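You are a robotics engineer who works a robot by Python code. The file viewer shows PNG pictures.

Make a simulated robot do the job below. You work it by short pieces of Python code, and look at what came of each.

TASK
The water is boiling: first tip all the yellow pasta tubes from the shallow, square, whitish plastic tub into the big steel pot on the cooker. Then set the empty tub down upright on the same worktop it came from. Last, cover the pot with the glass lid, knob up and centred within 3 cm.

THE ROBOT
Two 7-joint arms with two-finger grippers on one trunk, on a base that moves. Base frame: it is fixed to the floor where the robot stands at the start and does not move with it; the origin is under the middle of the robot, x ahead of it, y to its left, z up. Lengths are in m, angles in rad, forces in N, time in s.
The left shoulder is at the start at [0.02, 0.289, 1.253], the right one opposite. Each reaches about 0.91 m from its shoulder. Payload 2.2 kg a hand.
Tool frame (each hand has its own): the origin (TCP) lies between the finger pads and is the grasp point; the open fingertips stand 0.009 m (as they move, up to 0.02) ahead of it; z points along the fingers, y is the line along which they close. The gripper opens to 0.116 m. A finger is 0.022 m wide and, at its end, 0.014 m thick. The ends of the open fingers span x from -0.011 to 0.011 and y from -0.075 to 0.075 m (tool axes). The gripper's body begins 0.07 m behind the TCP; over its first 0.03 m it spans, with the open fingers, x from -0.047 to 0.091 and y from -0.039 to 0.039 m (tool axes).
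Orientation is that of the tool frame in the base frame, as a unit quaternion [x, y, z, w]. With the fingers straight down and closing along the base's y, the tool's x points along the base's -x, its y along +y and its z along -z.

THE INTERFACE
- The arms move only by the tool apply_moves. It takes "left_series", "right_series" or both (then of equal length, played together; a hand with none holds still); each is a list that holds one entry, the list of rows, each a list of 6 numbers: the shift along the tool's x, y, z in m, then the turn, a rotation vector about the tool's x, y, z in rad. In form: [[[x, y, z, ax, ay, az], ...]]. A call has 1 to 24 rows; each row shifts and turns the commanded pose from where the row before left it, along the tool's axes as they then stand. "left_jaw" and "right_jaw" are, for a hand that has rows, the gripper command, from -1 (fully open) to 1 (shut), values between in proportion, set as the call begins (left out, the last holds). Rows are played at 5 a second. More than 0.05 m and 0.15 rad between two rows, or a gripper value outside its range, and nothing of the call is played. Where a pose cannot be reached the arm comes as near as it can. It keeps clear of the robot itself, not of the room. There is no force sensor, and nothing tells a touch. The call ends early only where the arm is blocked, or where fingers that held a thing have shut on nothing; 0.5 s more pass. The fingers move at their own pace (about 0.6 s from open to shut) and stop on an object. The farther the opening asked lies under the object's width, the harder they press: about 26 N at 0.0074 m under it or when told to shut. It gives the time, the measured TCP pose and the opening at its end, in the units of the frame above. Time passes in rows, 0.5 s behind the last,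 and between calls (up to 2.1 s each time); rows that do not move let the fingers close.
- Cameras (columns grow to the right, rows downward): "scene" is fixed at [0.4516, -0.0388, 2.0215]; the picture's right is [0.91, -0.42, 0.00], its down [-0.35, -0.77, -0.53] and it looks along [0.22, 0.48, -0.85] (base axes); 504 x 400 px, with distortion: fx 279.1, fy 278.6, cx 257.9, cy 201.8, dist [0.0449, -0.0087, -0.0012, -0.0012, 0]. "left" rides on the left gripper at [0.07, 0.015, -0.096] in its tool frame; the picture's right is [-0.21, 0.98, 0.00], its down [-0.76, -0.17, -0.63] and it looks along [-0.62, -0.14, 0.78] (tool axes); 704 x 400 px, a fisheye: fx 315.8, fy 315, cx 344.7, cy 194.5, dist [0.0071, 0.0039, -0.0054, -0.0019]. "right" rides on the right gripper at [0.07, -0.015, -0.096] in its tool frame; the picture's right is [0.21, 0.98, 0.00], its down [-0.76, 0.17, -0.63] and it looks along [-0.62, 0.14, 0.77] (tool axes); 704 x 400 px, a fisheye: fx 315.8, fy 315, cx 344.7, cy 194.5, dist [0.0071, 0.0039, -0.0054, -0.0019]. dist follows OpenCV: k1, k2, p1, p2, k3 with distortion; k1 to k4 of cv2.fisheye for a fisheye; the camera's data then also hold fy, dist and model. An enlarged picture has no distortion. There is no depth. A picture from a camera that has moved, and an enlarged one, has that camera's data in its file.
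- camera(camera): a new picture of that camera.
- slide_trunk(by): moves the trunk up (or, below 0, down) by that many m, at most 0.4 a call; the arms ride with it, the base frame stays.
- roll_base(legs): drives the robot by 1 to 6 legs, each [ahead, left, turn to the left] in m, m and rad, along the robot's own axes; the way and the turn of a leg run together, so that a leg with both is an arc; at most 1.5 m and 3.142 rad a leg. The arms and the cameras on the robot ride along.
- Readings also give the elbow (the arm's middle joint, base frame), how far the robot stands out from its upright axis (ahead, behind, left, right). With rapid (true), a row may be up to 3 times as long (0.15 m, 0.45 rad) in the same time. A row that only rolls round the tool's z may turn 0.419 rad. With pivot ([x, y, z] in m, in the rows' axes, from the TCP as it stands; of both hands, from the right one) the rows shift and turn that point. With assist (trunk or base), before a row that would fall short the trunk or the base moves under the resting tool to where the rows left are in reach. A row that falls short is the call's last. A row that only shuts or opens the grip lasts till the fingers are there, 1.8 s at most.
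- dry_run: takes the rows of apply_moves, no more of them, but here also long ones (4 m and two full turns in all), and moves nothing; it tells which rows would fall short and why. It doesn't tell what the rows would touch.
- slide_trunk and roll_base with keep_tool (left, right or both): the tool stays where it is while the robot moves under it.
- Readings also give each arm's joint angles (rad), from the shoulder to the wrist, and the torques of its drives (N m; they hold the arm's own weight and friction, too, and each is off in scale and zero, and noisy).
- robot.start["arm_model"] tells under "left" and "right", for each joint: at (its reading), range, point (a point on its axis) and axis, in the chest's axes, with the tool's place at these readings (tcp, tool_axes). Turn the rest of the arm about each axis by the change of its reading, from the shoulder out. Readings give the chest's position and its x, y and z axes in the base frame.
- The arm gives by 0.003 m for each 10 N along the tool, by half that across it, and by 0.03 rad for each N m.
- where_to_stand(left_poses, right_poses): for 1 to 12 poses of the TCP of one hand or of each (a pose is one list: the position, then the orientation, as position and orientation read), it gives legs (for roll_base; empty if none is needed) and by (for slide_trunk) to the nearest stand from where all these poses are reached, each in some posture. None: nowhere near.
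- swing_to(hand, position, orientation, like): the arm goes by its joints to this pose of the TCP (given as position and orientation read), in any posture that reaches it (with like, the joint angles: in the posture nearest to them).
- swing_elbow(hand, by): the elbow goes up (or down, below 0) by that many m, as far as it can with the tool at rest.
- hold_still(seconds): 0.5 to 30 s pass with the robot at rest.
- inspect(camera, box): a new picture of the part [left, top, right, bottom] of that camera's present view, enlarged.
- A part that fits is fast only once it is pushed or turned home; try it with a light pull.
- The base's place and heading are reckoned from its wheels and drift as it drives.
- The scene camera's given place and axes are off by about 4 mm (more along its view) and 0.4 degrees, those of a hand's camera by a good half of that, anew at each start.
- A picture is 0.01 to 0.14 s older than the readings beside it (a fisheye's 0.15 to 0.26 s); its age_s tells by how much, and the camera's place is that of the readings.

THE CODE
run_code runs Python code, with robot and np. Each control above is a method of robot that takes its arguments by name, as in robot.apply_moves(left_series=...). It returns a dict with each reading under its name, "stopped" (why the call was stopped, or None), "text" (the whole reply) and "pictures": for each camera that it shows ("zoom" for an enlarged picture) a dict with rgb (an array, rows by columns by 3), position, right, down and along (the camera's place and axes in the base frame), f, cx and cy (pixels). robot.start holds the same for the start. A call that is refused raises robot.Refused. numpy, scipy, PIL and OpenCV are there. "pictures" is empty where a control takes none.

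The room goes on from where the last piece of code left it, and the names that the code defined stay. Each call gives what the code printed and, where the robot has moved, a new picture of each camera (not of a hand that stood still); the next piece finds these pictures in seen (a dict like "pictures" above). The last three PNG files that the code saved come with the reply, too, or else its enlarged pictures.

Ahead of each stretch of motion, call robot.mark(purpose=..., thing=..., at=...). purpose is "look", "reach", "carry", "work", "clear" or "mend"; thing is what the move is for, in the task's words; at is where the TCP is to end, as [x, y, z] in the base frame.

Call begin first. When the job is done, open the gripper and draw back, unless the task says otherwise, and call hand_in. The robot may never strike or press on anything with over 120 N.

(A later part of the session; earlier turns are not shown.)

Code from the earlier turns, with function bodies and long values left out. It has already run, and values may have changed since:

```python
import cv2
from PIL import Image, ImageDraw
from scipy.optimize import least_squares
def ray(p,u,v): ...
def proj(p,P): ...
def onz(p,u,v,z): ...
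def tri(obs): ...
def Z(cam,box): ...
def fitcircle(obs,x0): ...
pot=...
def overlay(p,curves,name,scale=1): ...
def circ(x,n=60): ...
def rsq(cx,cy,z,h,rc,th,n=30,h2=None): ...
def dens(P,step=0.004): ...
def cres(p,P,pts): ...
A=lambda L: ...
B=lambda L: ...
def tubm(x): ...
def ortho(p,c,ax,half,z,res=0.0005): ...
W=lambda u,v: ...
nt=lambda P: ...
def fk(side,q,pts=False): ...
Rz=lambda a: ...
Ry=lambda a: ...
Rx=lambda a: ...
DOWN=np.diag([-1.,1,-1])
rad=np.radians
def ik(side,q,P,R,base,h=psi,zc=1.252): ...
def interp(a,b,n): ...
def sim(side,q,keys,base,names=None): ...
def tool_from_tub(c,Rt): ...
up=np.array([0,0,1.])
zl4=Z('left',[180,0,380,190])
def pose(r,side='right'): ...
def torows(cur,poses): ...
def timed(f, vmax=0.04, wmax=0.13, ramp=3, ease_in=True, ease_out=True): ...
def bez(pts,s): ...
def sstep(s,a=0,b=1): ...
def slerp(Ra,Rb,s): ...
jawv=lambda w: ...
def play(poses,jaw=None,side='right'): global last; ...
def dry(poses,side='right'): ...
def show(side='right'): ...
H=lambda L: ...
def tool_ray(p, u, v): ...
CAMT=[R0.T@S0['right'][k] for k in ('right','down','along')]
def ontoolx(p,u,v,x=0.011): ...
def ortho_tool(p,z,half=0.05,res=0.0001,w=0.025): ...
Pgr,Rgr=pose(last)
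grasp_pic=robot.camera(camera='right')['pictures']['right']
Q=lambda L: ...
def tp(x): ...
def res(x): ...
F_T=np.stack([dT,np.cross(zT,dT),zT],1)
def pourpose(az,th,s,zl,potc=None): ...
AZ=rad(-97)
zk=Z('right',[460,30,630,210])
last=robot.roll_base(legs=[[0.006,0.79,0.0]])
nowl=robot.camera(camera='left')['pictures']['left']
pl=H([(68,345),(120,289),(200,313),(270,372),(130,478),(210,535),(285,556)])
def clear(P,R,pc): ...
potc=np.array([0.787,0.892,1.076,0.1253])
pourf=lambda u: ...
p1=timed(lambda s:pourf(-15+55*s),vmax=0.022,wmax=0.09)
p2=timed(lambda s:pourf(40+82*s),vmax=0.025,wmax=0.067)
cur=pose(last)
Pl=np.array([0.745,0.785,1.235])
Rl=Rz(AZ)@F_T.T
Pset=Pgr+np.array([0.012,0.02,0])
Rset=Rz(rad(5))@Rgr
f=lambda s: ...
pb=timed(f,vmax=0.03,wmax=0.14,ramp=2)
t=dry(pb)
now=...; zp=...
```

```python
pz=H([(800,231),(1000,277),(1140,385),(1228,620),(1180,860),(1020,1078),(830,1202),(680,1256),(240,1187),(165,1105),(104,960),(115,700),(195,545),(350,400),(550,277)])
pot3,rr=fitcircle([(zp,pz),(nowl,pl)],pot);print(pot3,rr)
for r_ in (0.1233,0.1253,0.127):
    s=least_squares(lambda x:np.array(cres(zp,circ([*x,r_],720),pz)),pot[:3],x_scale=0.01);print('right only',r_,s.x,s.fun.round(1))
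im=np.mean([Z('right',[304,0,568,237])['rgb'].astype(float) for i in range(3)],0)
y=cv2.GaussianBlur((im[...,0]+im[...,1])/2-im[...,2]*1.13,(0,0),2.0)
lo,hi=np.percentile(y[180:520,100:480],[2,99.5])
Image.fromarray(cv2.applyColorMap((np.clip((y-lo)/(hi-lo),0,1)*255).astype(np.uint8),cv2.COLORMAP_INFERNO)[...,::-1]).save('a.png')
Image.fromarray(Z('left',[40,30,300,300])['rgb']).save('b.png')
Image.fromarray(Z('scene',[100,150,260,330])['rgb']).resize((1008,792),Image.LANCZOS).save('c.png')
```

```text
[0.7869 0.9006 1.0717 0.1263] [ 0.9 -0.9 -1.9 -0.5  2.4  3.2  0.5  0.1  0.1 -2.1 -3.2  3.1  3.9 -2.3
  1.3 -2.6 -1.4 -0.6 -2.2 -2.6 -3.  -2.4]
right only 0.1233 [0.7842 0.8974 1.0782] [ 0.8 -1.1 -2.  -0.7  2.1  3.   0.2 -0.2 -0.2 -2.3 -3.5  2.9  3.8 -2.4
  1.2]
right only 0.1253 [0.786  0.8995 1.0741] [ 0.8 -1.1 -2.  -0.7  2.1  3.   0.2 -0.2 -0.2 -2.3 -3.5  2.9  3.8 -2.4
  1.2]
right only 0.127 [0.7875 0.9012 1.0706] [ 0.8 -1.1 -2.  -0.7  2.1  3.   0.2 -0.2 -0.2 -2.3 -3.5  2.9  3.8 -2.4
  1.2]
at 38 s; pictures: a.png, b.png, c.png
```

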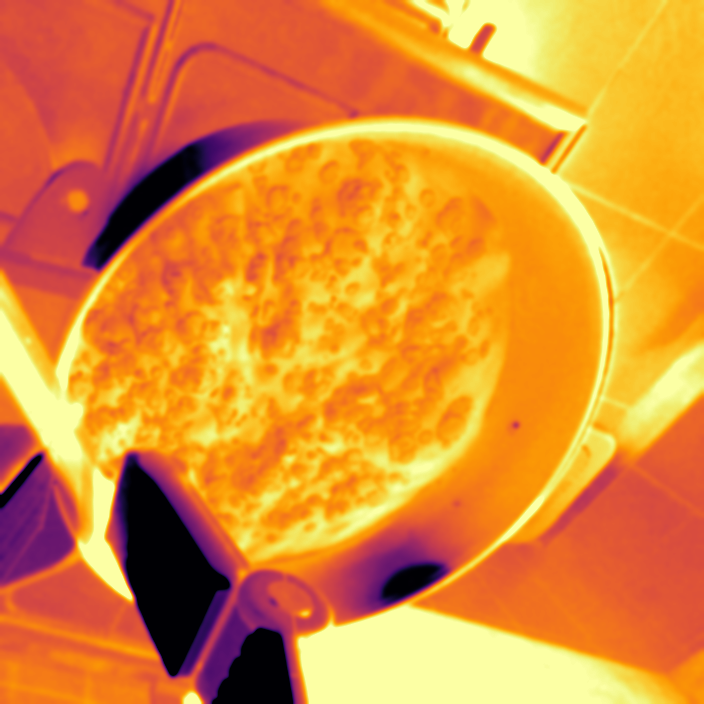

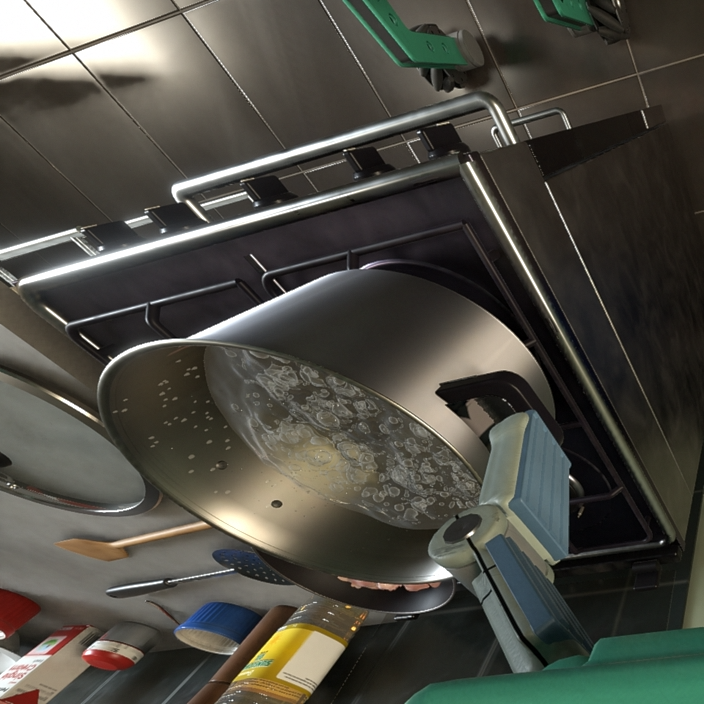

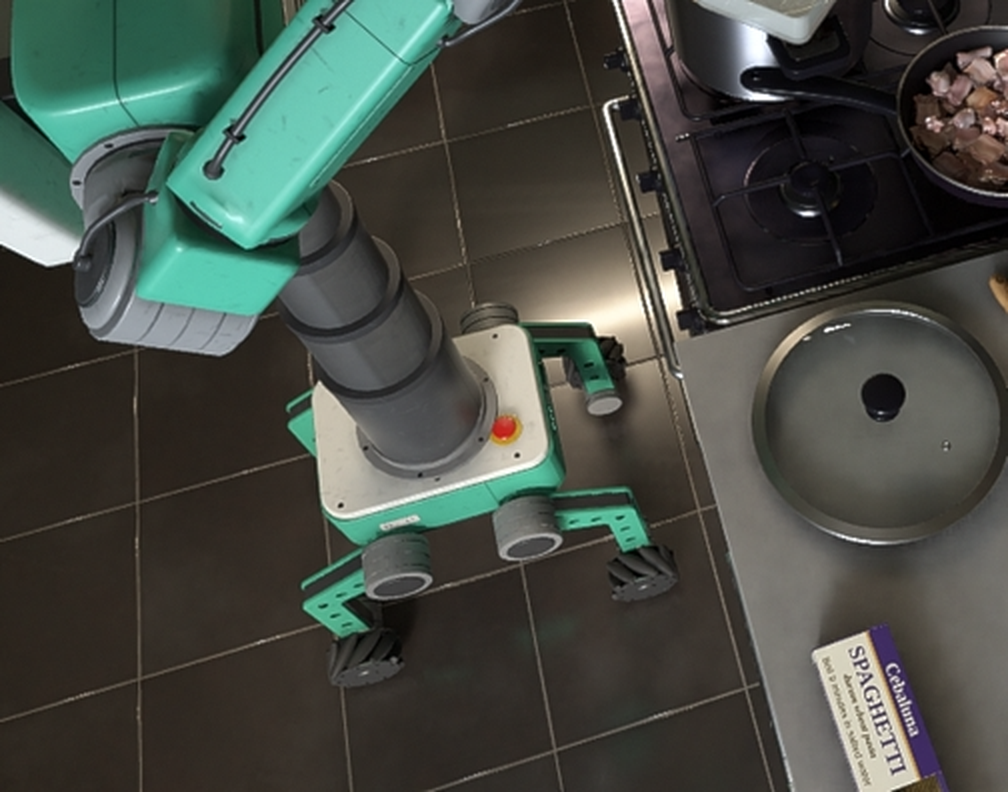

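```python
cur=pose(last)
Pset=Pgr+np.array([0.012,0.022,0]);pre=Pset+0.025*up
f=lambda s:(bez([cur[0],np.array([0.70,0.50,1.2]),pre+np.array([0,0.02,0.16]),pre],s),slerp(cur[1],Rset,sstep(s,-0.3,0.88)-sstep(0,-0.3,0.88)*(1-sstep(s,-0.3,0.88))/(1-sstep(0,-0.3,0.88))))
ps=timed(f,vmax=0.045,wmax=0.14)
print(len(ps));t=dry(ps+[(Pset,Rset)]) if len(ps)<24 else dry(ps[1::2]+[(Pset,Rset)]);print(t)
B2=np.array([*last['robot x, y, heading'][:2],0])
q=sim('right',last['right_joint angles'],ps[3::4]+[(Pset,Rset)],B2)
if 'every row' in t and len(ps)<=24:
    robot.mark(purpose='carry',thing='empty plastic tub, back to the worktop',at=[float(v) for v in Pset])
    play(ps,jaw=1);show();print(pre)
    zr13=Z('right',[270,0,680,330]);Image.fromarray(zr13['rgb']).resize((1408,1408),Image.LANCZOS).save('a.png')
    set_pic=robot.camera(camera='right')['pictures']['right']
    Image.fromarray(np.vstack([grasp_pic['rgb'][0:340,250:704],set_pic['rgb'][0:340,250:704]])).resize((908,1360),Image.LANCZOS).save('b.png')
```

```text
20
every row is in reach
0 [0.725 0.655 1.217] [ 2.36  0.3   0.85  1.5  -0.76 -1.31  0.3 ] 0.0 el [0.46 0.46 1.49] wr [0.725 0.655 1.425]
1 [0.702 0.492 1.188] [ 2.35  0.67  0.81  1.62 -0.99 -1.37 -0.4 ] 0.0 el [0.4  0.34 1.45] wr [0.702 0.492 1.396]
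2 [0.68  0.333 1.148] [ 2.31  0.95  0.77  1.53 -1.16 -1.44 -1.23] 0.0 el [0.35 0.27 1.39] wr [0.681 0.333 1.355]
3 [0.66  0.173 1.076] [ 2.13  1.08  0.76  1.2  -1.22 -1.39 -2.13] 0.0 el [0.34 0.25 1.33] wr [0.66  0.173 1.284]
4 [0.652 0.097 0.972] [ 1.79  1.03  0.8   0.85 -1.09 -1.24 -2.5 ] 0.0 el [0.37 0.26 1.28] wr [0.652 0.097 1.18 ]
5 [0.652 0.097 0.947] [ 1.73  1.01  0.81  0.82 -1.06 -1.2  -2.52] 0.0 el [0.38 0.26 1.26] wr [0.652 0.097 1.155]
time: 42.6
right_position: [0.6491, 0.0961, 0.971]
right_orientation: [0.858, -0.513, -0.003, 0.002]
right_width: 0.0134
right_joint angles: [1.841, 1.047, 0.759, 0.92, -1.096, -1.215, -2.456]
right_joint torques: [18.14, -5.5, 5.88, -4.43, 0.06, 0.1, -0.07]
right_elbow: [0.3609, 0.25, 1.2868]
right joints allow a turn about the tool's z of: [6.109, -0.524]
trunk travel left (down, up): [-0.397, 0.093]
robot x, y, heading: [0.2169, 0.8677, -0.12]
stands out: [0.603, 0.299, 0.55, 0.781]
chest position: [0.2214, 0.8602, 1.2526]
chest axes: [[0.9925, -0.1219, -0.0039], [0.1219, 0.9925, 0.002], [0.0036, -0.0025, 1.0]]
[0.6515 0.0967 0.972 ]
at 43 s; pictures: scene, right, a.png, b.png
```

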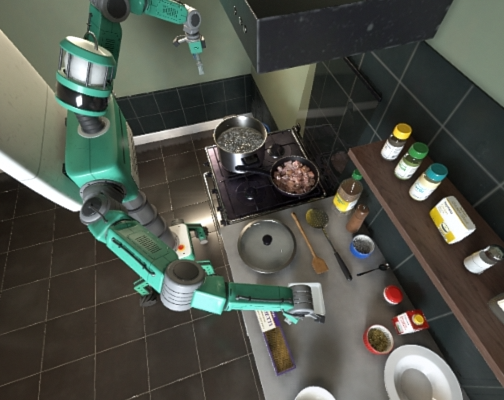

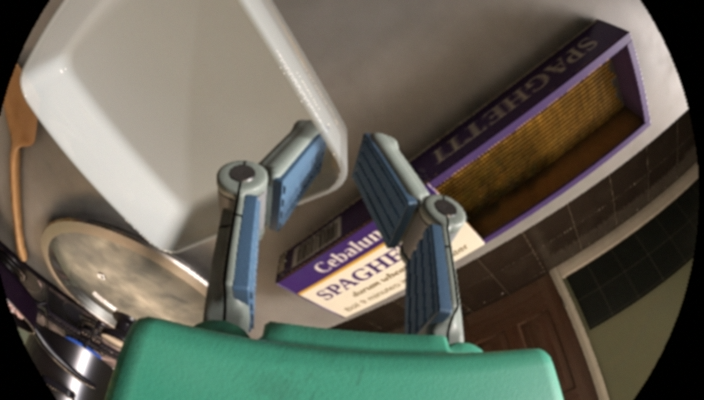

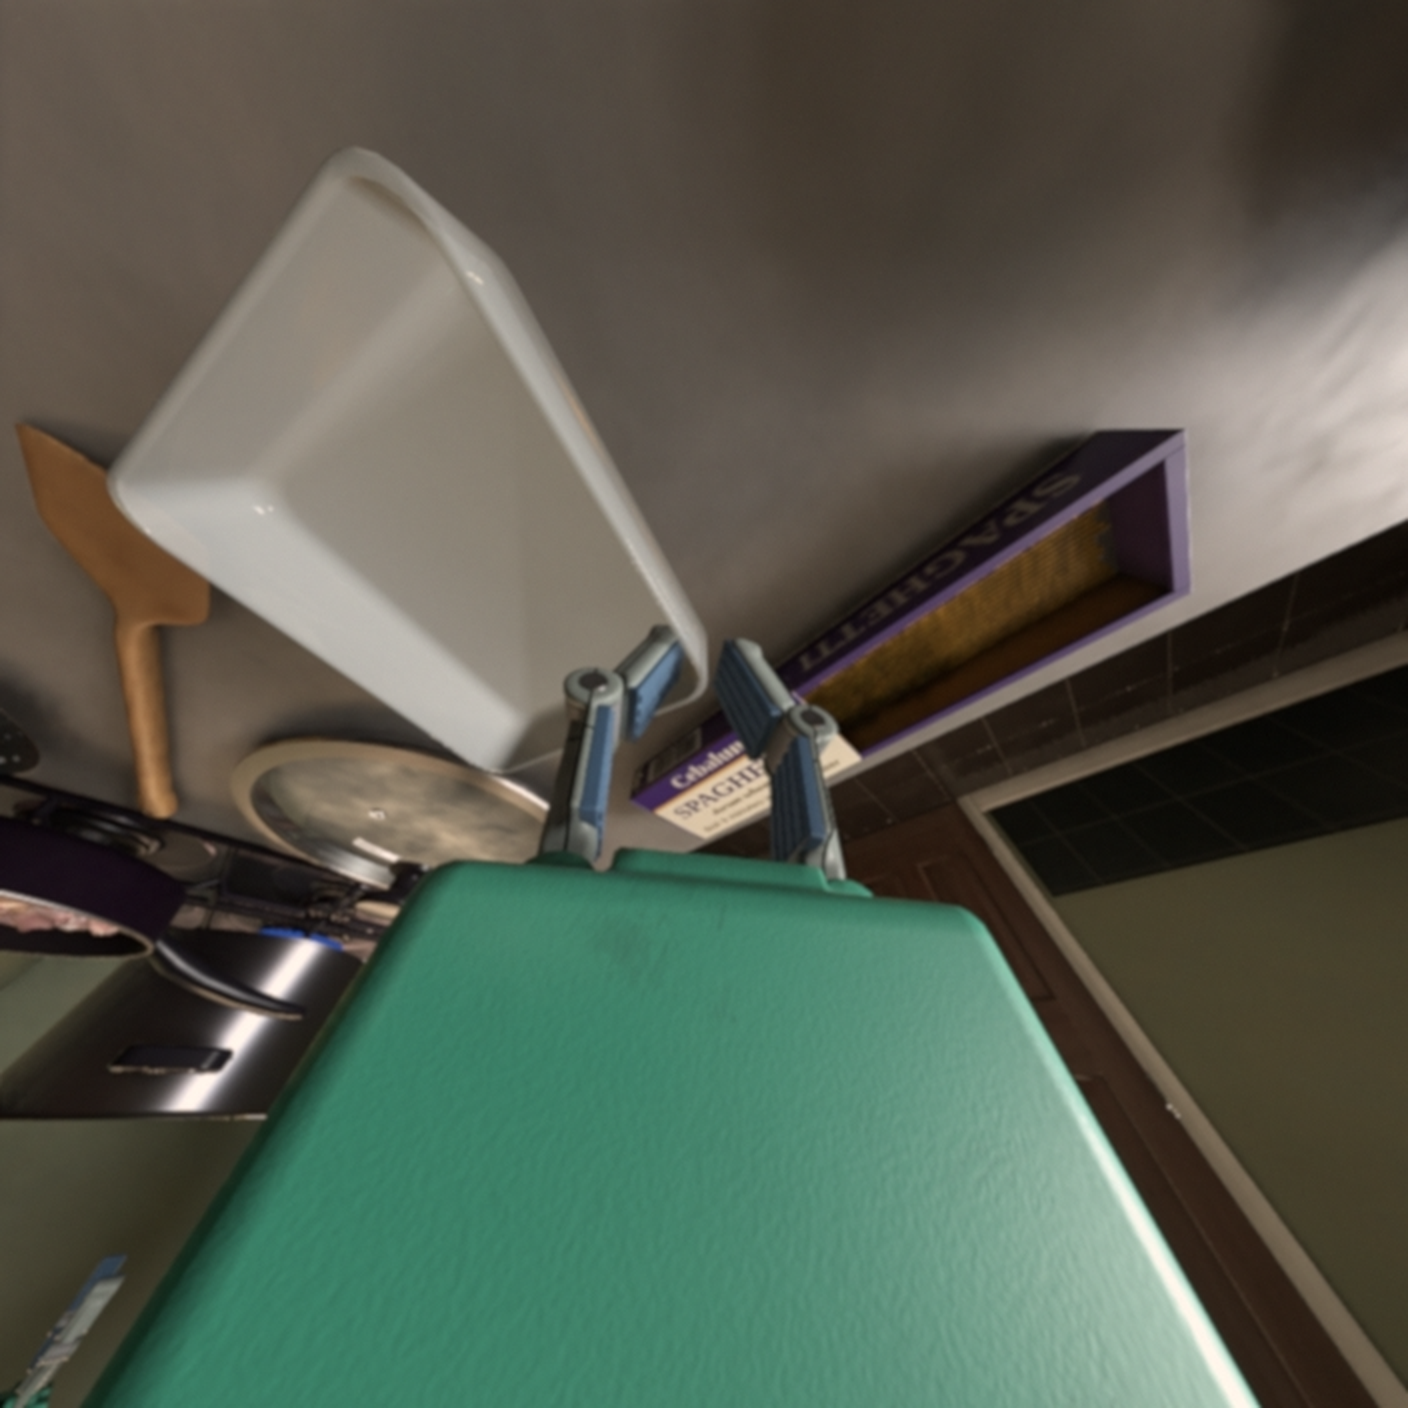

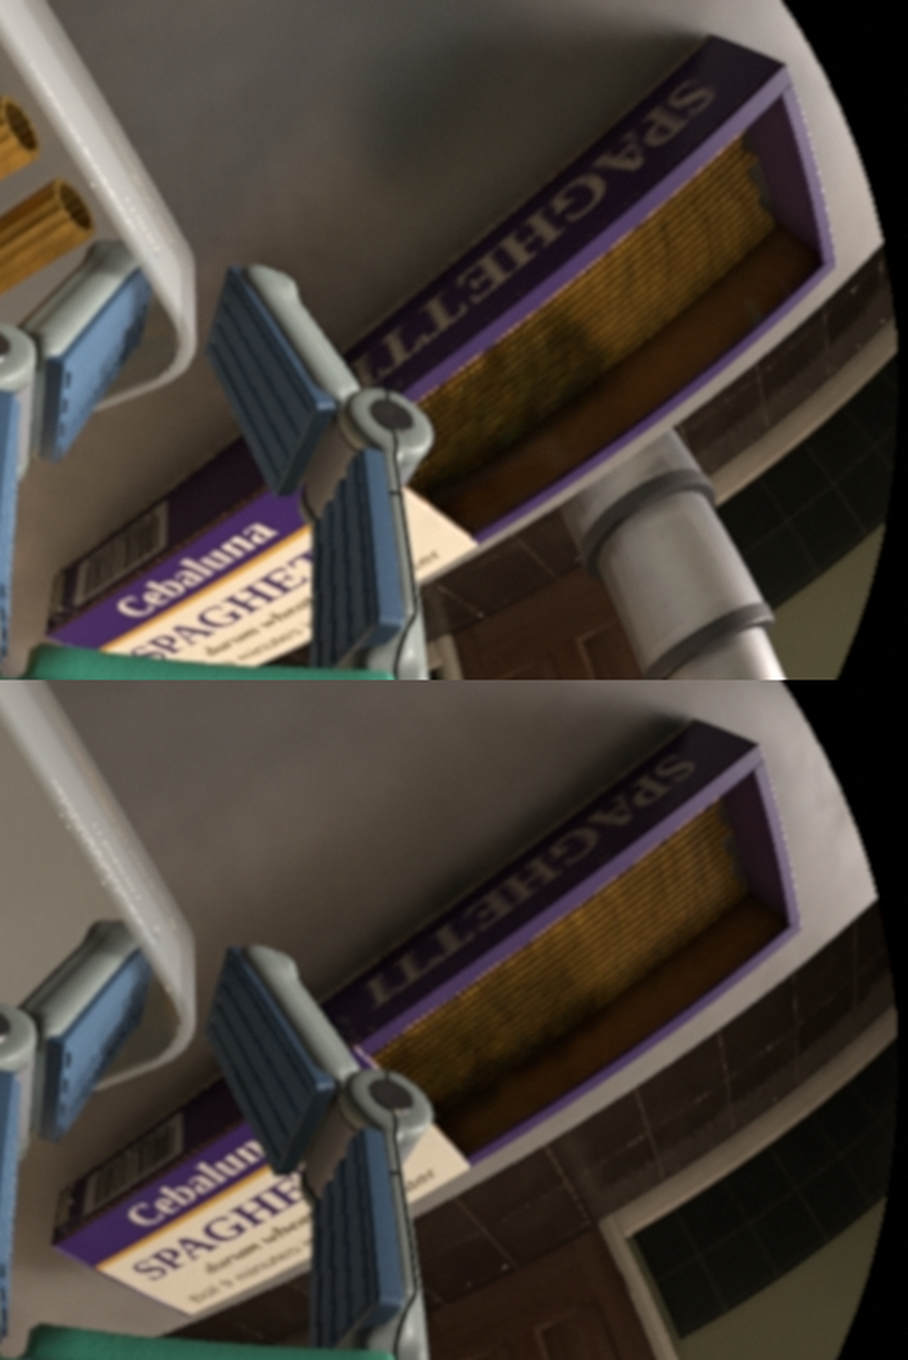

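```python
G=lambda L:[(u/2+250-0.25,v/2-0.25) for u,v in L]
a=np.array([onz(grasp_pic,*q,0.945) for q in G([(785,65),(833,265),(478,542),(47,637)])])
for dz in (-0.004,0,0.004):
    b=np.array([onz(set_pic,*q,0.945+dz) for q in G([(760,64),(800,248),(470,487),(55,565)])])
    print(dz,np.linalg.norm(b-b.mean(0))/np.linalg.norm(a-a.mean(0)),(b-a).mean(0))
b=np.array([onz(set_pic,*q,0.945) for q in G([(760,64),(800,248),(470,487),(55,565)])])
k=np.linalg.norm(b-b.mean(0))/np.linalg.norm(a-a.mean(0))
drop=(set_pic['position'][2]-0.945)/k-(grasp_pic['position'][2]-0.945);print('drop',drop)
if 0.017<drop<0.032:
    cur=pose(last)
    play(timed(lambda s:(cur[0]-(drop+0.001)*s*up,cur[1]),vmax=0.01,ramp=2),jaw=1);print(last['right_position'],last['right_joint torques'])
    Pn=pose(last)[0]
    robot.mark(purpose='clear',thing='empty plastic tub',at=[float(v) for v in Pn+0.06*up])
    last=robot.apply_moves(right_series=[[[0,0,0,0,0,0]]],right_jaw=jawv(0.03));show()
```

```text
-0.004 1.05594400686929 [-0.0005  0.0113 -0.004 ]
0 1.022580847094589 [0.0037 0.011  0.    ]
0.004 0.9892176873198879 [0.0079 0.0107 0.004 ]
drop 0.020992720803775747
[0.6499, 0.0967, 0.9492] [17.9, -4.09, 5.57, -4.43, 0.15, 0.09, -0.12]
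time: 44.9
right_position: [0.65, 0.0969, 0.9497]
right_orientation: [0.858, -0.514, -0.003, 0.001]
right_width: 0.0285
right_joint angles: [1.77, 1.038, 0.803, 0.89, -1.093, -1.19, -2.468]
right_joint torques: [17.3, -4.34, 5.61, -4.0, 0.1, 0.09, -0.04]
right_elbow: [0.3694, 0.2487, 1.2754]
right joints allow a turn about the tool's z of: [5.76, -0.524]
trunk travel left (down, up): [-0.397, 0.093]
robot x, y, heading: [0.2169, 0.8677, -0.12]
stands out: [0.604, 0.299, 0.55, 0.781]
chest position: [0.2205, 0.86, 1.2518]
chest axes: [[0.9925, -0.1219, -0.0039], [0.1219, 0.9925, 0.002], [0.0036, -0.0025, 1.0]]
at 45 s; pictures: scene, right
```

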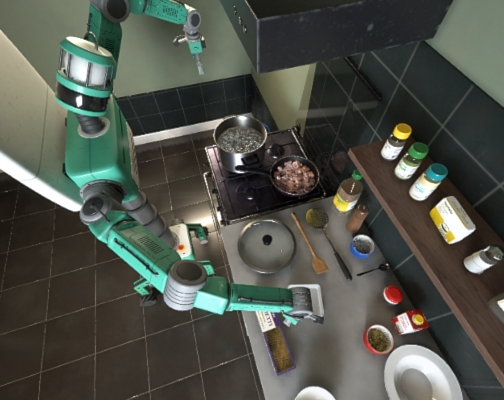

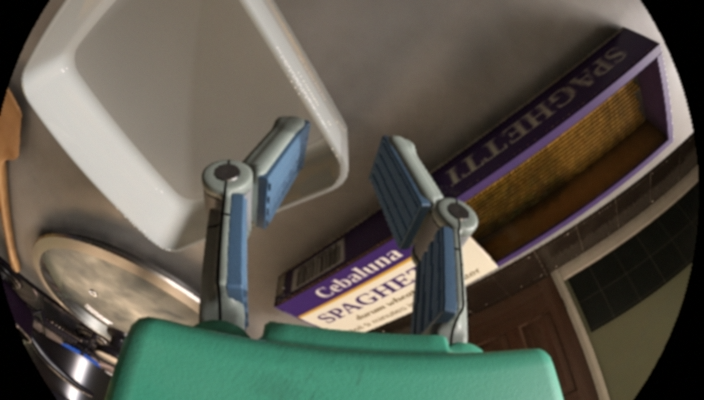

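```python
kh,rr=fitcircle([(zl4,[(322,484),(425,490),(378,538),(368,440),(336,452),(410,526),(338,521)]),(zk,[(361,486),(262,512),(300,535),(328,460),(345,516),(275,484)])],[0.687,0.386,0.965,0.02]);print('head',kh,rr)
kb,rr=fitcircle([(zl4,[(383,428),(424,468),(356,438),(412,441)]),(zk,[(244,485),(295,446),(315,459),(260,459),(255,501)])],[0.687,0.386,0.94,0.016]);print('base',kb,rr)
l2,rr=fitcircle([(zl4,[(105,360),(667,425),(340,117),(425,666),(180,172),(590,607)]),(zk,[(24,505),(535,315),(390,196),(165,622),(130,305),(420,518)])],[0.687,0.386,0.915,0.125]);print('rim',l2,rr)
cur=pose(last)
K=np.array([kh[0]+0.004,kh[1]+0.009,0.973])
for yaw in (0,20,40):
    print(yaw);sim('right',last['right_joint angles'],[(K+0.06*up,Rz(rad(yaw))@DOWN),(K,Rz(rad(yaw))@DOWN),(np.array([0.72,0.55,1.18]),Rz(rad(yaw))@DOWN),(np.array([0.787,0.9,1.17]),Rz(rad(yaw))@DOWN),(np.array([0.787,0.9,1.125]),Rz(rad(yaw))@DOWN)],B2)
print(np.degrees(np.arctan2(-cur[1][1,0],-cur[1][0,0])))
```

```text
head [0.6874 0.3886 0.9702 0.0218] [-2.  -1.6 -0.7  0.2 -2.1 -3.6  0.1  1.2  2.1  1.9  0.6  5.1  4.2]
base [0.6879 0.3884 0.9441 0.017 ] [-0.1 -0.8 -1.2  0.3  0.2  0.1  1.   1.   0.1]
rim [0.6875 0.3874 0.9221 0.1256] [-5.2 -2.3 -3.8 -1.7 -1.1 -1.9  2.5  4.7  2.4  1.2  6.3  4.7]
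0
0 [0.691 0.398 1.033] [ 2.2   0.79  0.58  1.65 -1.13 -1.08  0.4 ] 0.0 el [0.4  0.31 1.39] wr [0.691 0.398 1.241]
1 [0.691 0.398 0.973] [ 2.08  0.77  0.57  1.63 -1.18 -0.97  0.42] 0.0 el [0.42 0.31 1.36] wr [0.691 0.398 1.181]
2 [0.72 0.55 1.18] [ 2.33  0.52  0.79  1.59 -0.9  -1.29  0.58] 0.0 el [0.43 0.39 1.46] wr [0.72  0.55  1.388]
3 [0.787 0.9   1.17 ] [ 2.02 -0.33  1.    0.71 -0.75 -1.49  0.76] 0.0 el [0.53 0.68 1.38] wr [0.787 0.9   1.378]
4 [0.787 0.9   1.125] [ 1.97 -0.32  0.96  0.78 -0.77 -1.4   0.78] 0.0 el [0.53 0.68 1.37] wr [0.787 0.9   1.333]
20
0 [0.691 0.398 1.033] [ 2.18  0.81  0.62  1.65 -1.16 -1.1   0.07] 0.0 el [0.4  0.3  1.38] wr [0.691 0.398 1.241]
1 [0.691 0.398 0.973] [ 2.06  0.79  0.61  1.63 -1.2  -0.99  0.08] 0.0 el [0.42 0.3  1.36] wr [0.691 0.398 1.181]
2 [0.72 0.55 1.18] [ 2.31  0.53  0.82  1.59 -0.93 -1.31  0.25] 0.0 el [0.43 0.38 1.46] wr [0.72  0.55  1.388]
3 [0.787 0.9   1.17 ] [ 2.01 -0.33  1.02  0.71 -0.78 -1.49  0.41] 0.0 el [0.53 0.68 1.38] wr [0.787 0.9   1.378]
4 [0.787 0.9   1.125] [ 1.96 -0.32  0.99  0.78 -0.8  -1.41  0.44] 0.0 el [0.54 0.68 1.37] wr [0.787 0.9   1.333]
40
0 [0.691 0.398 1.033] [ 2.16  0.83  0.66  1.65 -1.18 -1.12 -0.27] 0.0 el [0.4  0.3  1.38] wr [0.691 0.398 1.241]
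1 [0.691 0.398 0.973] [ 2.04  0.81  0.64  1.63 -1.23 -1.01 -0.26] 0.0 el [0.42 0.3  1.35] wr [0.691 0.398 1.181]
2 [0.72 0.55 1.18] [ 2.29  0.55  0.85  1.59 -0.95 -1.33 -0.08] 0.0 el [0.44 0.38 1.45] wr [0.72  0.55  1.388]
3 [0.787 0.9   1.17 ] [ 2.   -0.32  1.05  0.71 -0.81 -1.5   0.07] 0.0 el [0.53 0.68 1.38] wr [0.787 0.9   1.378]
4 [0.787 0.9   1.125] [ 1.95 -0.31  1.01  0.78 -0.83 -1.41  0.1 ] 0.0 el [0.54 0.68 1.36] wr [0.787 0.9   1.333]
118.15051582503355
at 45 s; pictures: none, as the robot has not moved
```

```python
cur=pose(last)
K=np.array([0.691,0.396,0.975]);RK=Rz(rad(85))@DOWN;pre=K+0.04*up
ps=timed(lambda s:(bez([cur[0],cur[0]+0.09*up,cur[0]+np.array([0.005,0.02,0.12]),pre+0.06*up,pre],s),slerp(cur[1],RK,sstep(s,0.2,0.9))),vmax=0.04)
t=dry(ps);print(len(ps),t,[(p[0]-cur[0]).round(3) for p in ps[:3]])
if 'every row' in t:
    robot.mark(purpose='reach',thing='glass lid, by its knob',at=[float(v) for v in K])
    play(ps,jaw=jawv(0.066));show();print(pre)
    now=robot.camera(camera='right')['pictures']['right']
    Image.fromarray(now['rgb']).resize((1408,800),Image.LANCZOS).save('b.png')
    zk2=Z('right',[255,30,435,200]);Image.fromarray(zk2['rgb']).save('a.png')
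    Image.fromarray(Z('scene',[225,205,355,335])['rgb']).resize((1008,792),Image.LANCZOS).save('c.png')
```

```text
12 every row is in reach [array([0.   , 0.   , 0.013]), array([0.001, 0.003, 0.038]), array([0.003, 0.021, 0.071])]
time: 48.5
right_position: [0.6901, 0.3965, 1.0137]
right_orientation: [-0.68, 0.733, 0.0, 0.001]
right_width: 0.0644
right_joint angles: [2.084, 0.874, 0.745, 1.672, -1.267, -1.138, -1.021]
right_joint torques: [18.27, -6.03, 7.94, -3.07, -0.03, 0.09, -0.07]
right_elbow: [0.3976, 0.2844, 1.3571]
right joints allow a turn about the tool's z of: [5.585, -1.92]
trunk travel left (down, up): [-0.397, 0.093]
robot x, y, heading: [0.2169, 0.8677, -0.12]
stands out: [0.582, 0.299, 0.55, 0.639]
chest position: [0.2214, 0.8613, 1.2522]
chest axes: [[0.9925, -0.1219, -0.004], [0.1219, 0.9925, 0.0007], [0.0039, -0.0012, 1.0]]
[0.691 0.396 1.015]
at 48 s; pictures: scene, right, b.png, a.png, c.png
```

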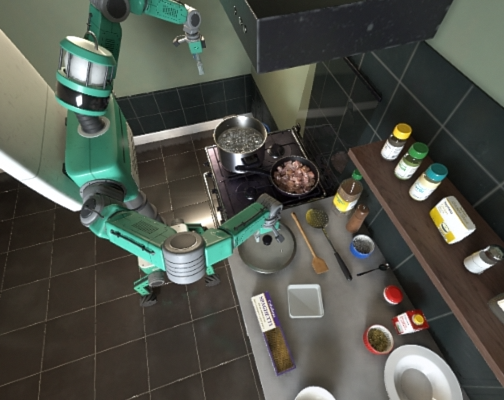

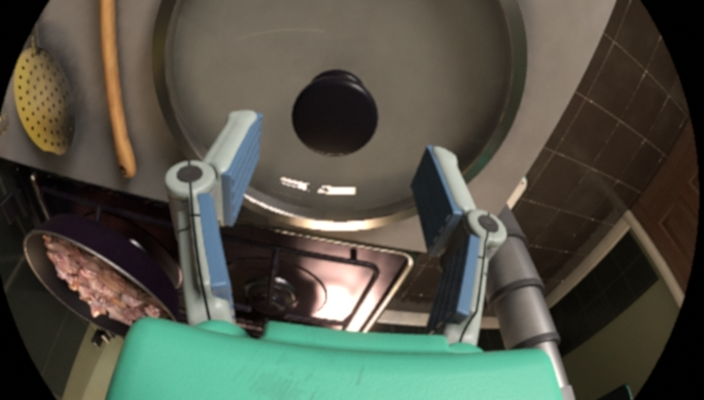

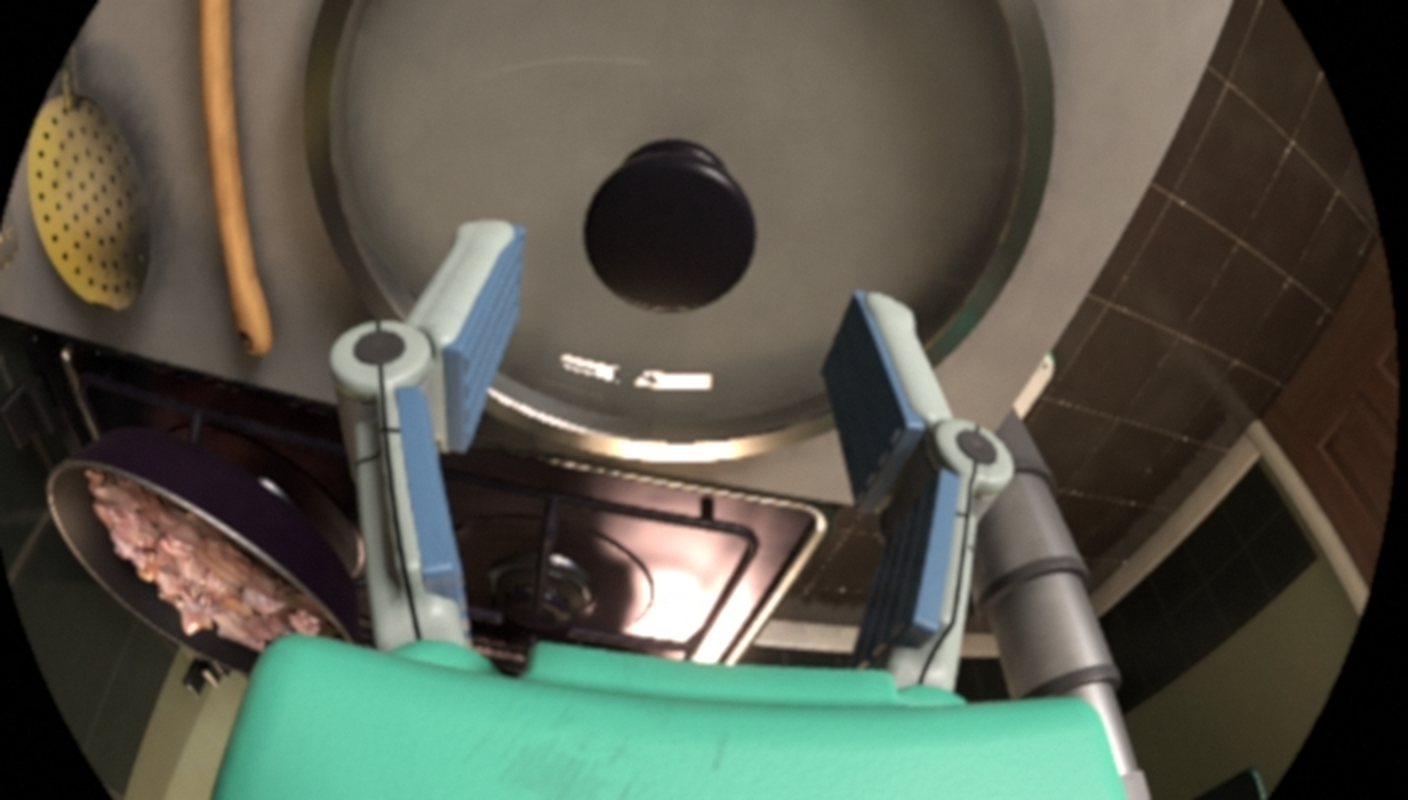

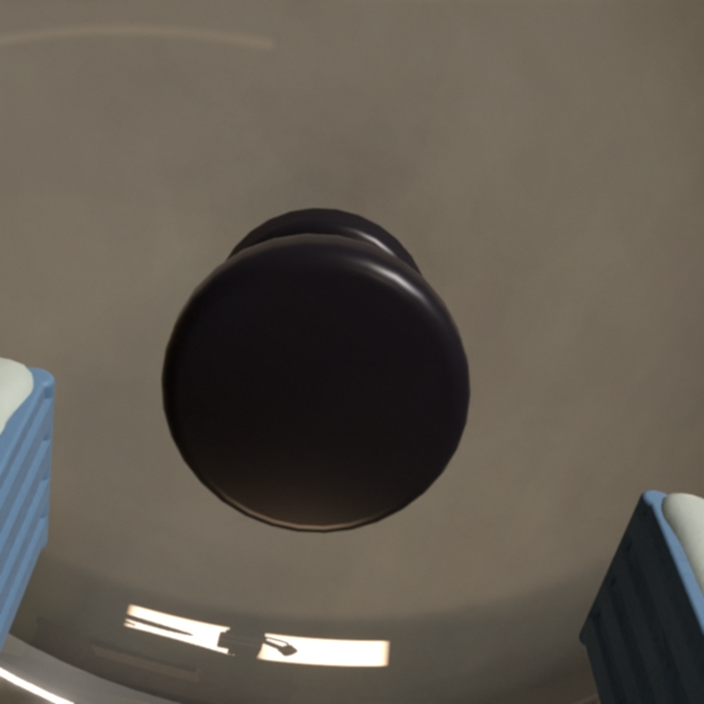

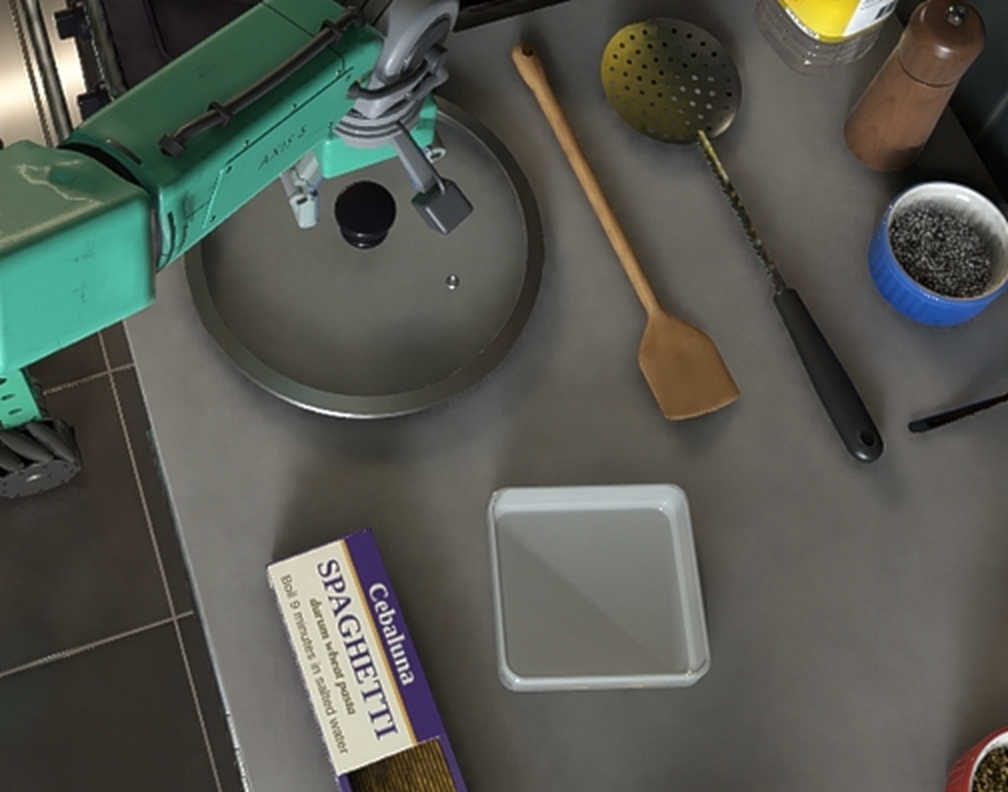

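```python
def campose(p):
    Rn=np.stack([p['right'],p['down'],p['along']],1)@np.linalg.inv(np.stack(CAMT,1))
    return p['position']-Rn@np.array([0.07,-0.015,-0.096]),Rn
def fixr(p,pts,r,x0):
    s=least_squares(lambda x:np.array(cres(p,circ([*x,r],720),pts)),x0,x_scale=0.01);P,R=campose(p)
    print(s.x,'tool',R.T@(s.x-P),np.abs(s.fun).max().round(1));return s.x
h=fixr(zk2,[(162,385),(470,392),(318,532),(315,234),(208,490),(425,491),(205,279),(425,281)],0.0218,K)
b=fixr(zk2,[(318,208),(230,253),(417,264),(270,219),(375,223)],0.017,K-0.03*up)
r=fixr(now,H([(303,110),(1054,125),(660,463),(325,0),(1032,0),(350,275),(990,300),(780,447),(540,435)]),0.1256,K-0.05*up)
print(ontoolx(zk2,54,378),ontoolx(zk2,643,496))
```

```text
[0.6965 0.3926 0.97  ] tool [ 0.0033 -0.005   0.0454] 3.3
[0.6965 0.3908 0.9479] tool [ 0.0051 -0.0051  0.0674] 0.2
[0.697  0.392  0.9239] tool [ 0.004  -0.0053  0.0914] 1.8
[ 0.011  -0.0362  0.0203] [0.011  0.0348 0.0201]
at 48 s; pictures: none, as the robot has not moved
```

```python
cur=pose(last); tgt=cur[0]+cur[1]@np.array([0.004,-0.0045,0.042])
robot.mark(purpose='reach',thing='glass lid, by its knob',at=[float(v) for v in tgt])
play(timed(lambda s:(bez([cur[0],tgt+0.02*up,tgt],s),cur[1]),vmax=0.018,ramp=2))
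print(last['right_position'],tgt)
last=robot.apply_moves(right_series=[[[0,0,0,0,0,0]]*4],right_jaw=1);show()
PK,RKm=pose(last)
kpic=robot.camera(camera='right')['pictures']['right']
zk3=Z('right',[240,70,450,260]);Image.fromarray(zk3['rgb']).save('a.png')
Image.fromarray(kpic['rgb']).resize((1408,800),Image.LANCZOS).save('b.png')
```

```text
[0.694, 0.3906, 0.9719] [0.6943 0.3922 0.9717]
time: 51.2
right_position: [0.6945, 0.3915, 0.9722]
right_orientation: [-0.678, 0.735, 0.001, 0.002]
right_width: 0.0367
right_joint angles: [1.993, 0.86, 0.742, 1.632, -1.297, -1.068, -1.026]
right_joint torques: [17.42, -5.23, 6.96, -2.69, 0.48, -0.5, -0.2]
right_elbow: [0.408, 0.2862, 1.3369]
right joints allow a turn about the tool's z of: [5.585, -1.92]
trunk travel left (down, up): [-0.397, 0.093]
robot x, y, heading: [0.2169, 0.8677, -0.12]
stands out: [0.587, 0.299, 0.55, 0.635]
chest position: [0.2215, 0.8615, 1.2524]
chest axes: [[0.9925, -0.1219, -0.0041], [0.1219, 0.9925, 0.0006], [0.004, -0.0011, 1.0]]
at 51 s; pictures: scene, right, a.png, b.png
```

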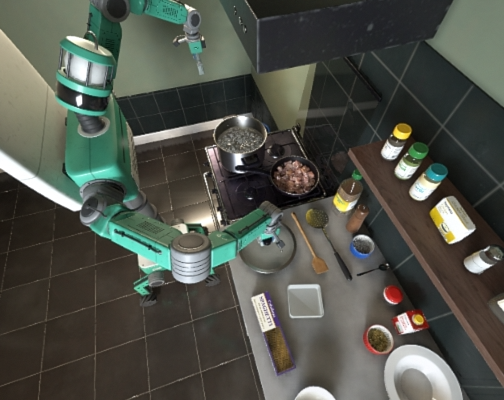

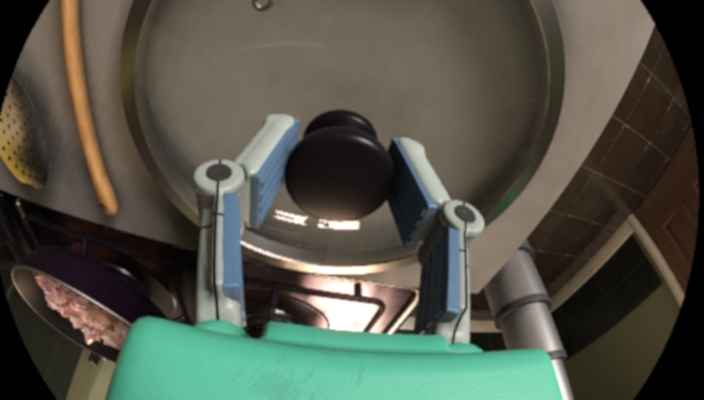

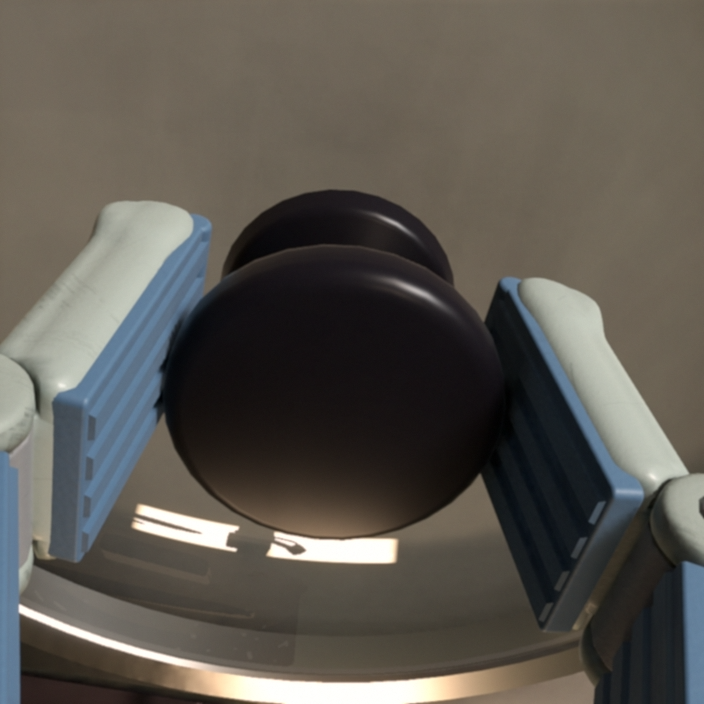

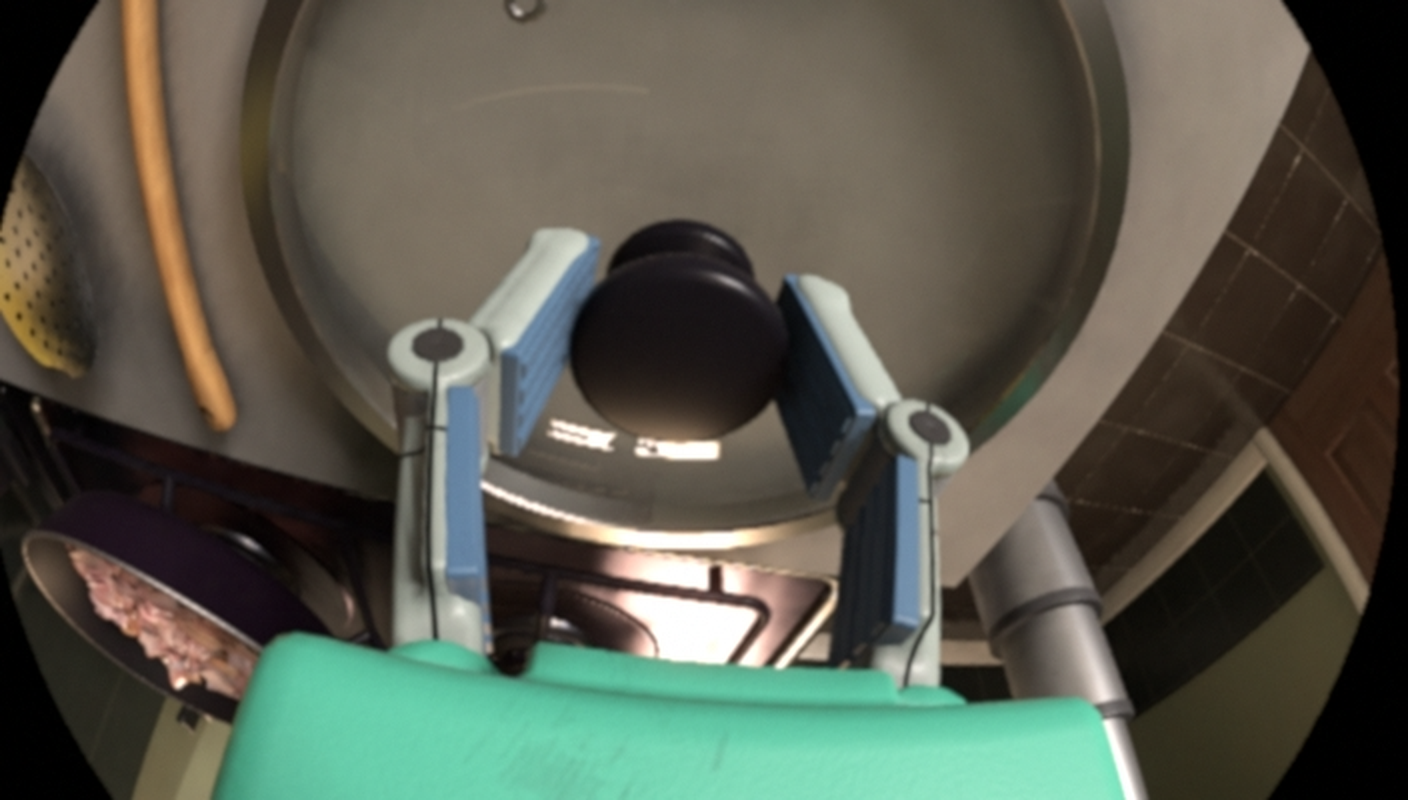

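```python
h=fixr(zk3,[(165,385),(507,395),(340,538),(335,244),(212,490),(460,497),(215,285),(458,290)],0.0218,K)
robot.mark(purpose='carry',thing='glass lid, onto the steel pot',at=[0.787,0.9,1.125])
cur=pose(last)
play(timed(lambda s:(cur[0]+0.04*s*up,cur[1]),vmax=0.014,ramp=2),jaw=1);show()
kpic2=robot.camera(camera='right')['pictures']['right']
Image.fromarray(kpic2['rgb']).resize((1408,800),Image.LANCZOS).save('b.png')
Image.fromarray(Z('left',[0,150,75,240])['rgb']).save('c.png')
```

```text
[0.6962 0.392  0.9725] tool [-0.0002 -0.0012  0.0009] 5.3
time: 52.9
right_position: [0.6934, 0.3904, 1.0116]
right_orientation: [-0.677, 0.736, 0.001, 0.002]
right_width: 0.0367
right_joint angles: [2.077, 0.871, 0.742, 1.649, -1.258, -1.136, -1.037]
right_joint torques: [20.94, -6.21, 9.46, -3.85, 0.08, 0.03, -0.1]
right_elbow: [0.3971, 0.2852, 1.3538]
right joints allow a turn about the tool's z of: [5.585, -1.92]
trunk travel left (down, up): [-0.397, 0.093]
robot x, y, heading: [0.2169, 0.8677, -0.12]
stands out: [0.586, 0.299, 0.55, 0.639]
chest position: [0.2218, 0.8601, 1.2523]
chest axes: [[0.9925, -0.1219, -0.0046], [0.1219, 0.9925, 0.0013], [0.0044, -0.0019, 1.0]]
at 53 s; pictures: scene, right, b.png, c.png
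```

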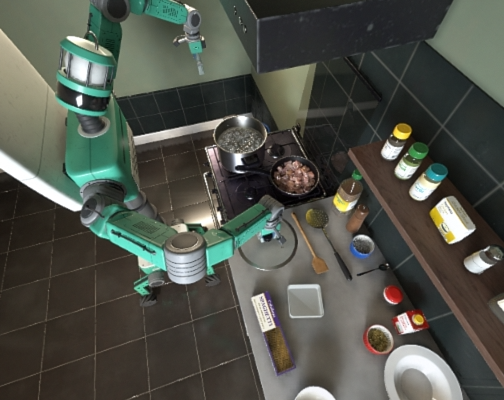

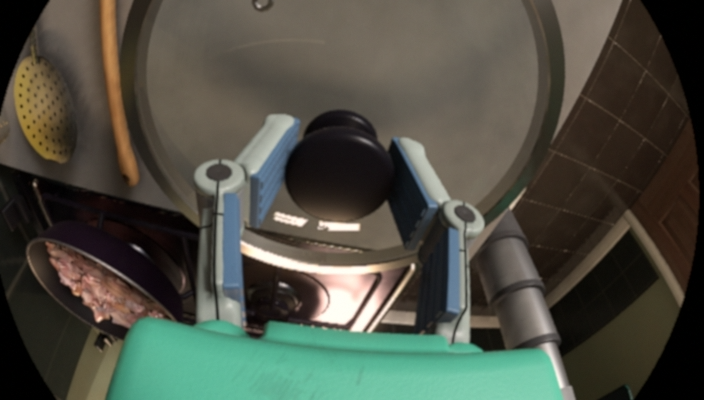

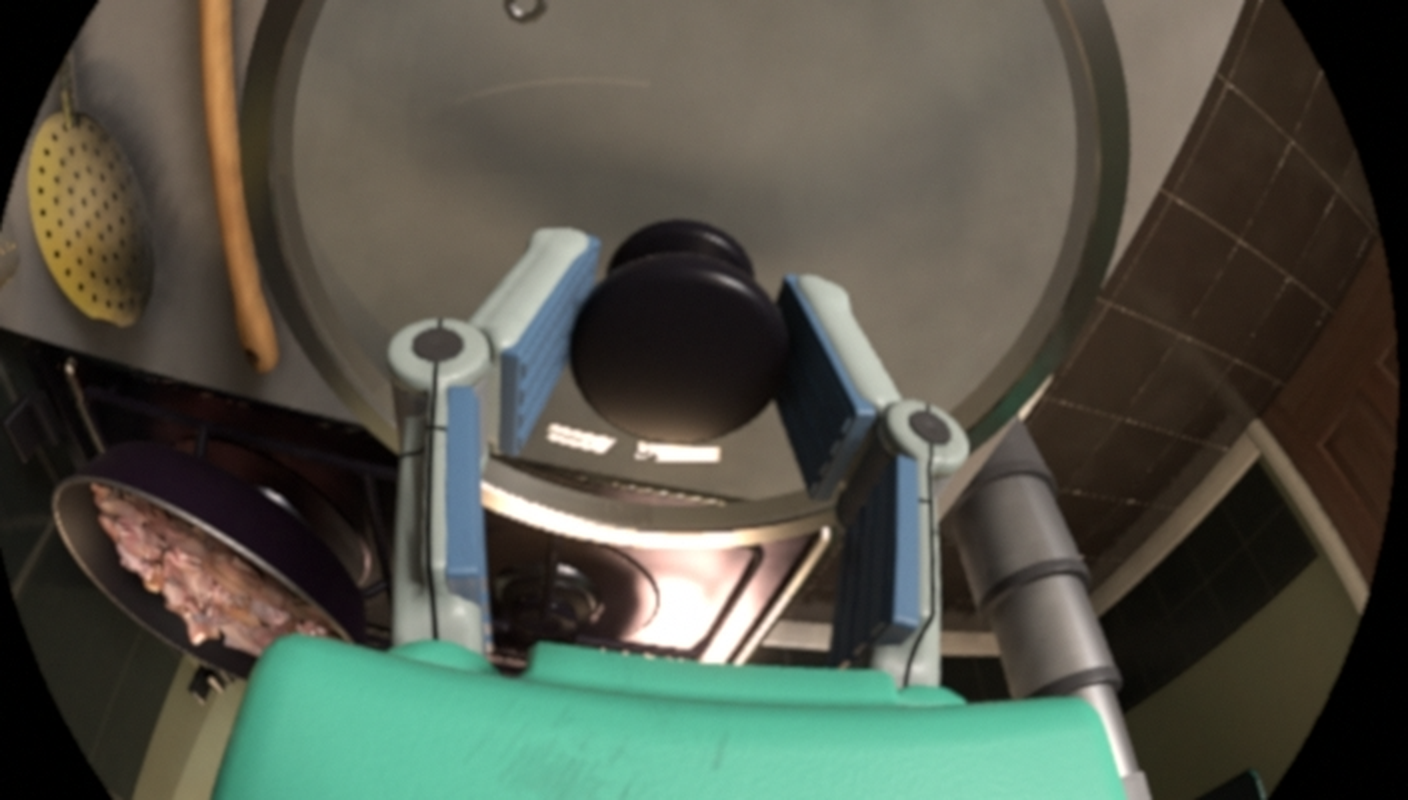

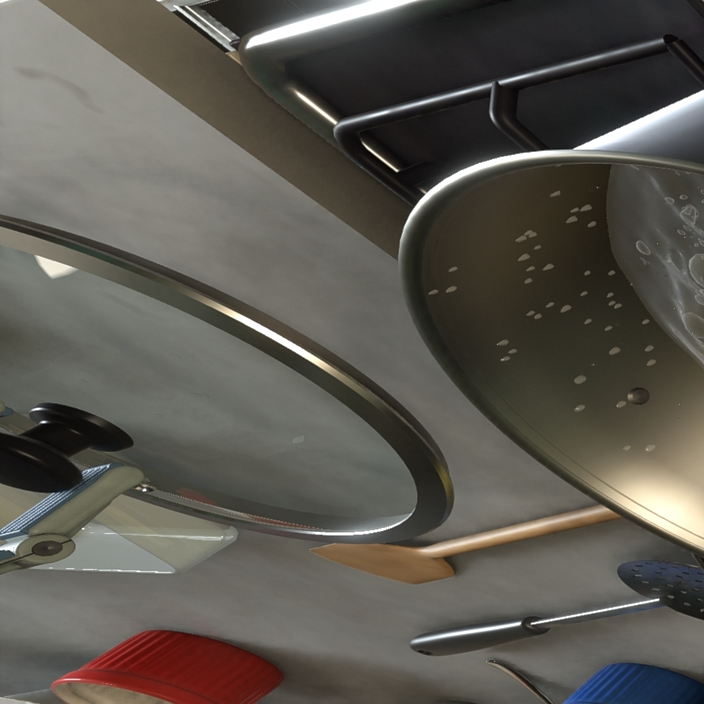

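```python
cur=pose(last)
pre=np.array([0.786,0.8995,1.155]);RP=Rz(rad(85))@DOWN
ps=timed(lambda s:(bez([cur[0],cur[0]+np.array([0,0.02,0.17]),np.array([0.74,0.65,1.23]),pre+np.array([0,-0.01,0.03]),pre],s),slerp(cur[1],RP,s)),vmax=0.033,ramp=4)
rim=circ(pot3,120)
cl=[np.linalg.norm(circ([*(p[0]-0.058*up),0.126],90)[:,None]-rim[None],axis=2).min().round(3) for p in ps]
t=dry(ps+[(pre-0.035*up,RP)]);print(len(ps),t,min(cl),[p[0].round(2) for p in ps[::3]])
if 'every row' in t and min(cl)>0.02:
    play(ps,jaw=1);show()
    now=robot.camera(camera='right')['pictures']['right']
    overlay(now,[circ(pot3,120)],'a.png',2)
    zl8=Z('left',[10,130,190,320]);Image.fromarray(zl8['rgb']).resize((1408,1408),Image.LANCZOS).save('b.png')
    zs9=Z('scene',[200,100,280,175]);Image.fromarray(zs9['rgb']).resize((1008,792),Image.LANCZOS).save('c.png')
```

```text
22 every row is in reach 0.025 [array([0.69, 0.39, 1.02]), array([0.7 , 0.42, 1.08]), array([0.71, 0.49, 1.14]), array([0.73, 0.58, 1.18]), array([0.74, 0.67, 1.19]), array([0.76, 0.77, 1.19]), array([0.78, 0.86, 1.18]), array([0.79, 0.9 , 1.16])]
time: 57.8
right_position: [0.7871, 0.9039, 1.1527]
right_orientation: [-0.678, 0.735, -0.002, -0.001]
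right_width: 0.0367
right_joint angles: [1.983, -0.314, 1.082, 0.754, -0.86, -1.477, -0.677]
right_joint torques: [25.23, 5.43, 5.47, -6.89, 0.04, 0.11, 0.02]
right_elbow: [0.5292, 0.6742, 1.3773]
right joints allow a turn about the tool's z of: [1.571, -2.269]
trunk travel left (down, up): [-0.397, 0.093]
robot x, y, heading: [0.2169, 0.8677, -0.12]
stands out: [0.615, 0.298, 0.552, 0.357]
chest position: [0.2225, 0.8658, 1.2527]
chest axes: [[0.9925, -0.1219, -0.005], [0.1219, 0.9925, -0.0032], [0.0053, 0.0025, 1.0]]
at 58 s; pictures: scene, right, a.png, b.png, c.png
```

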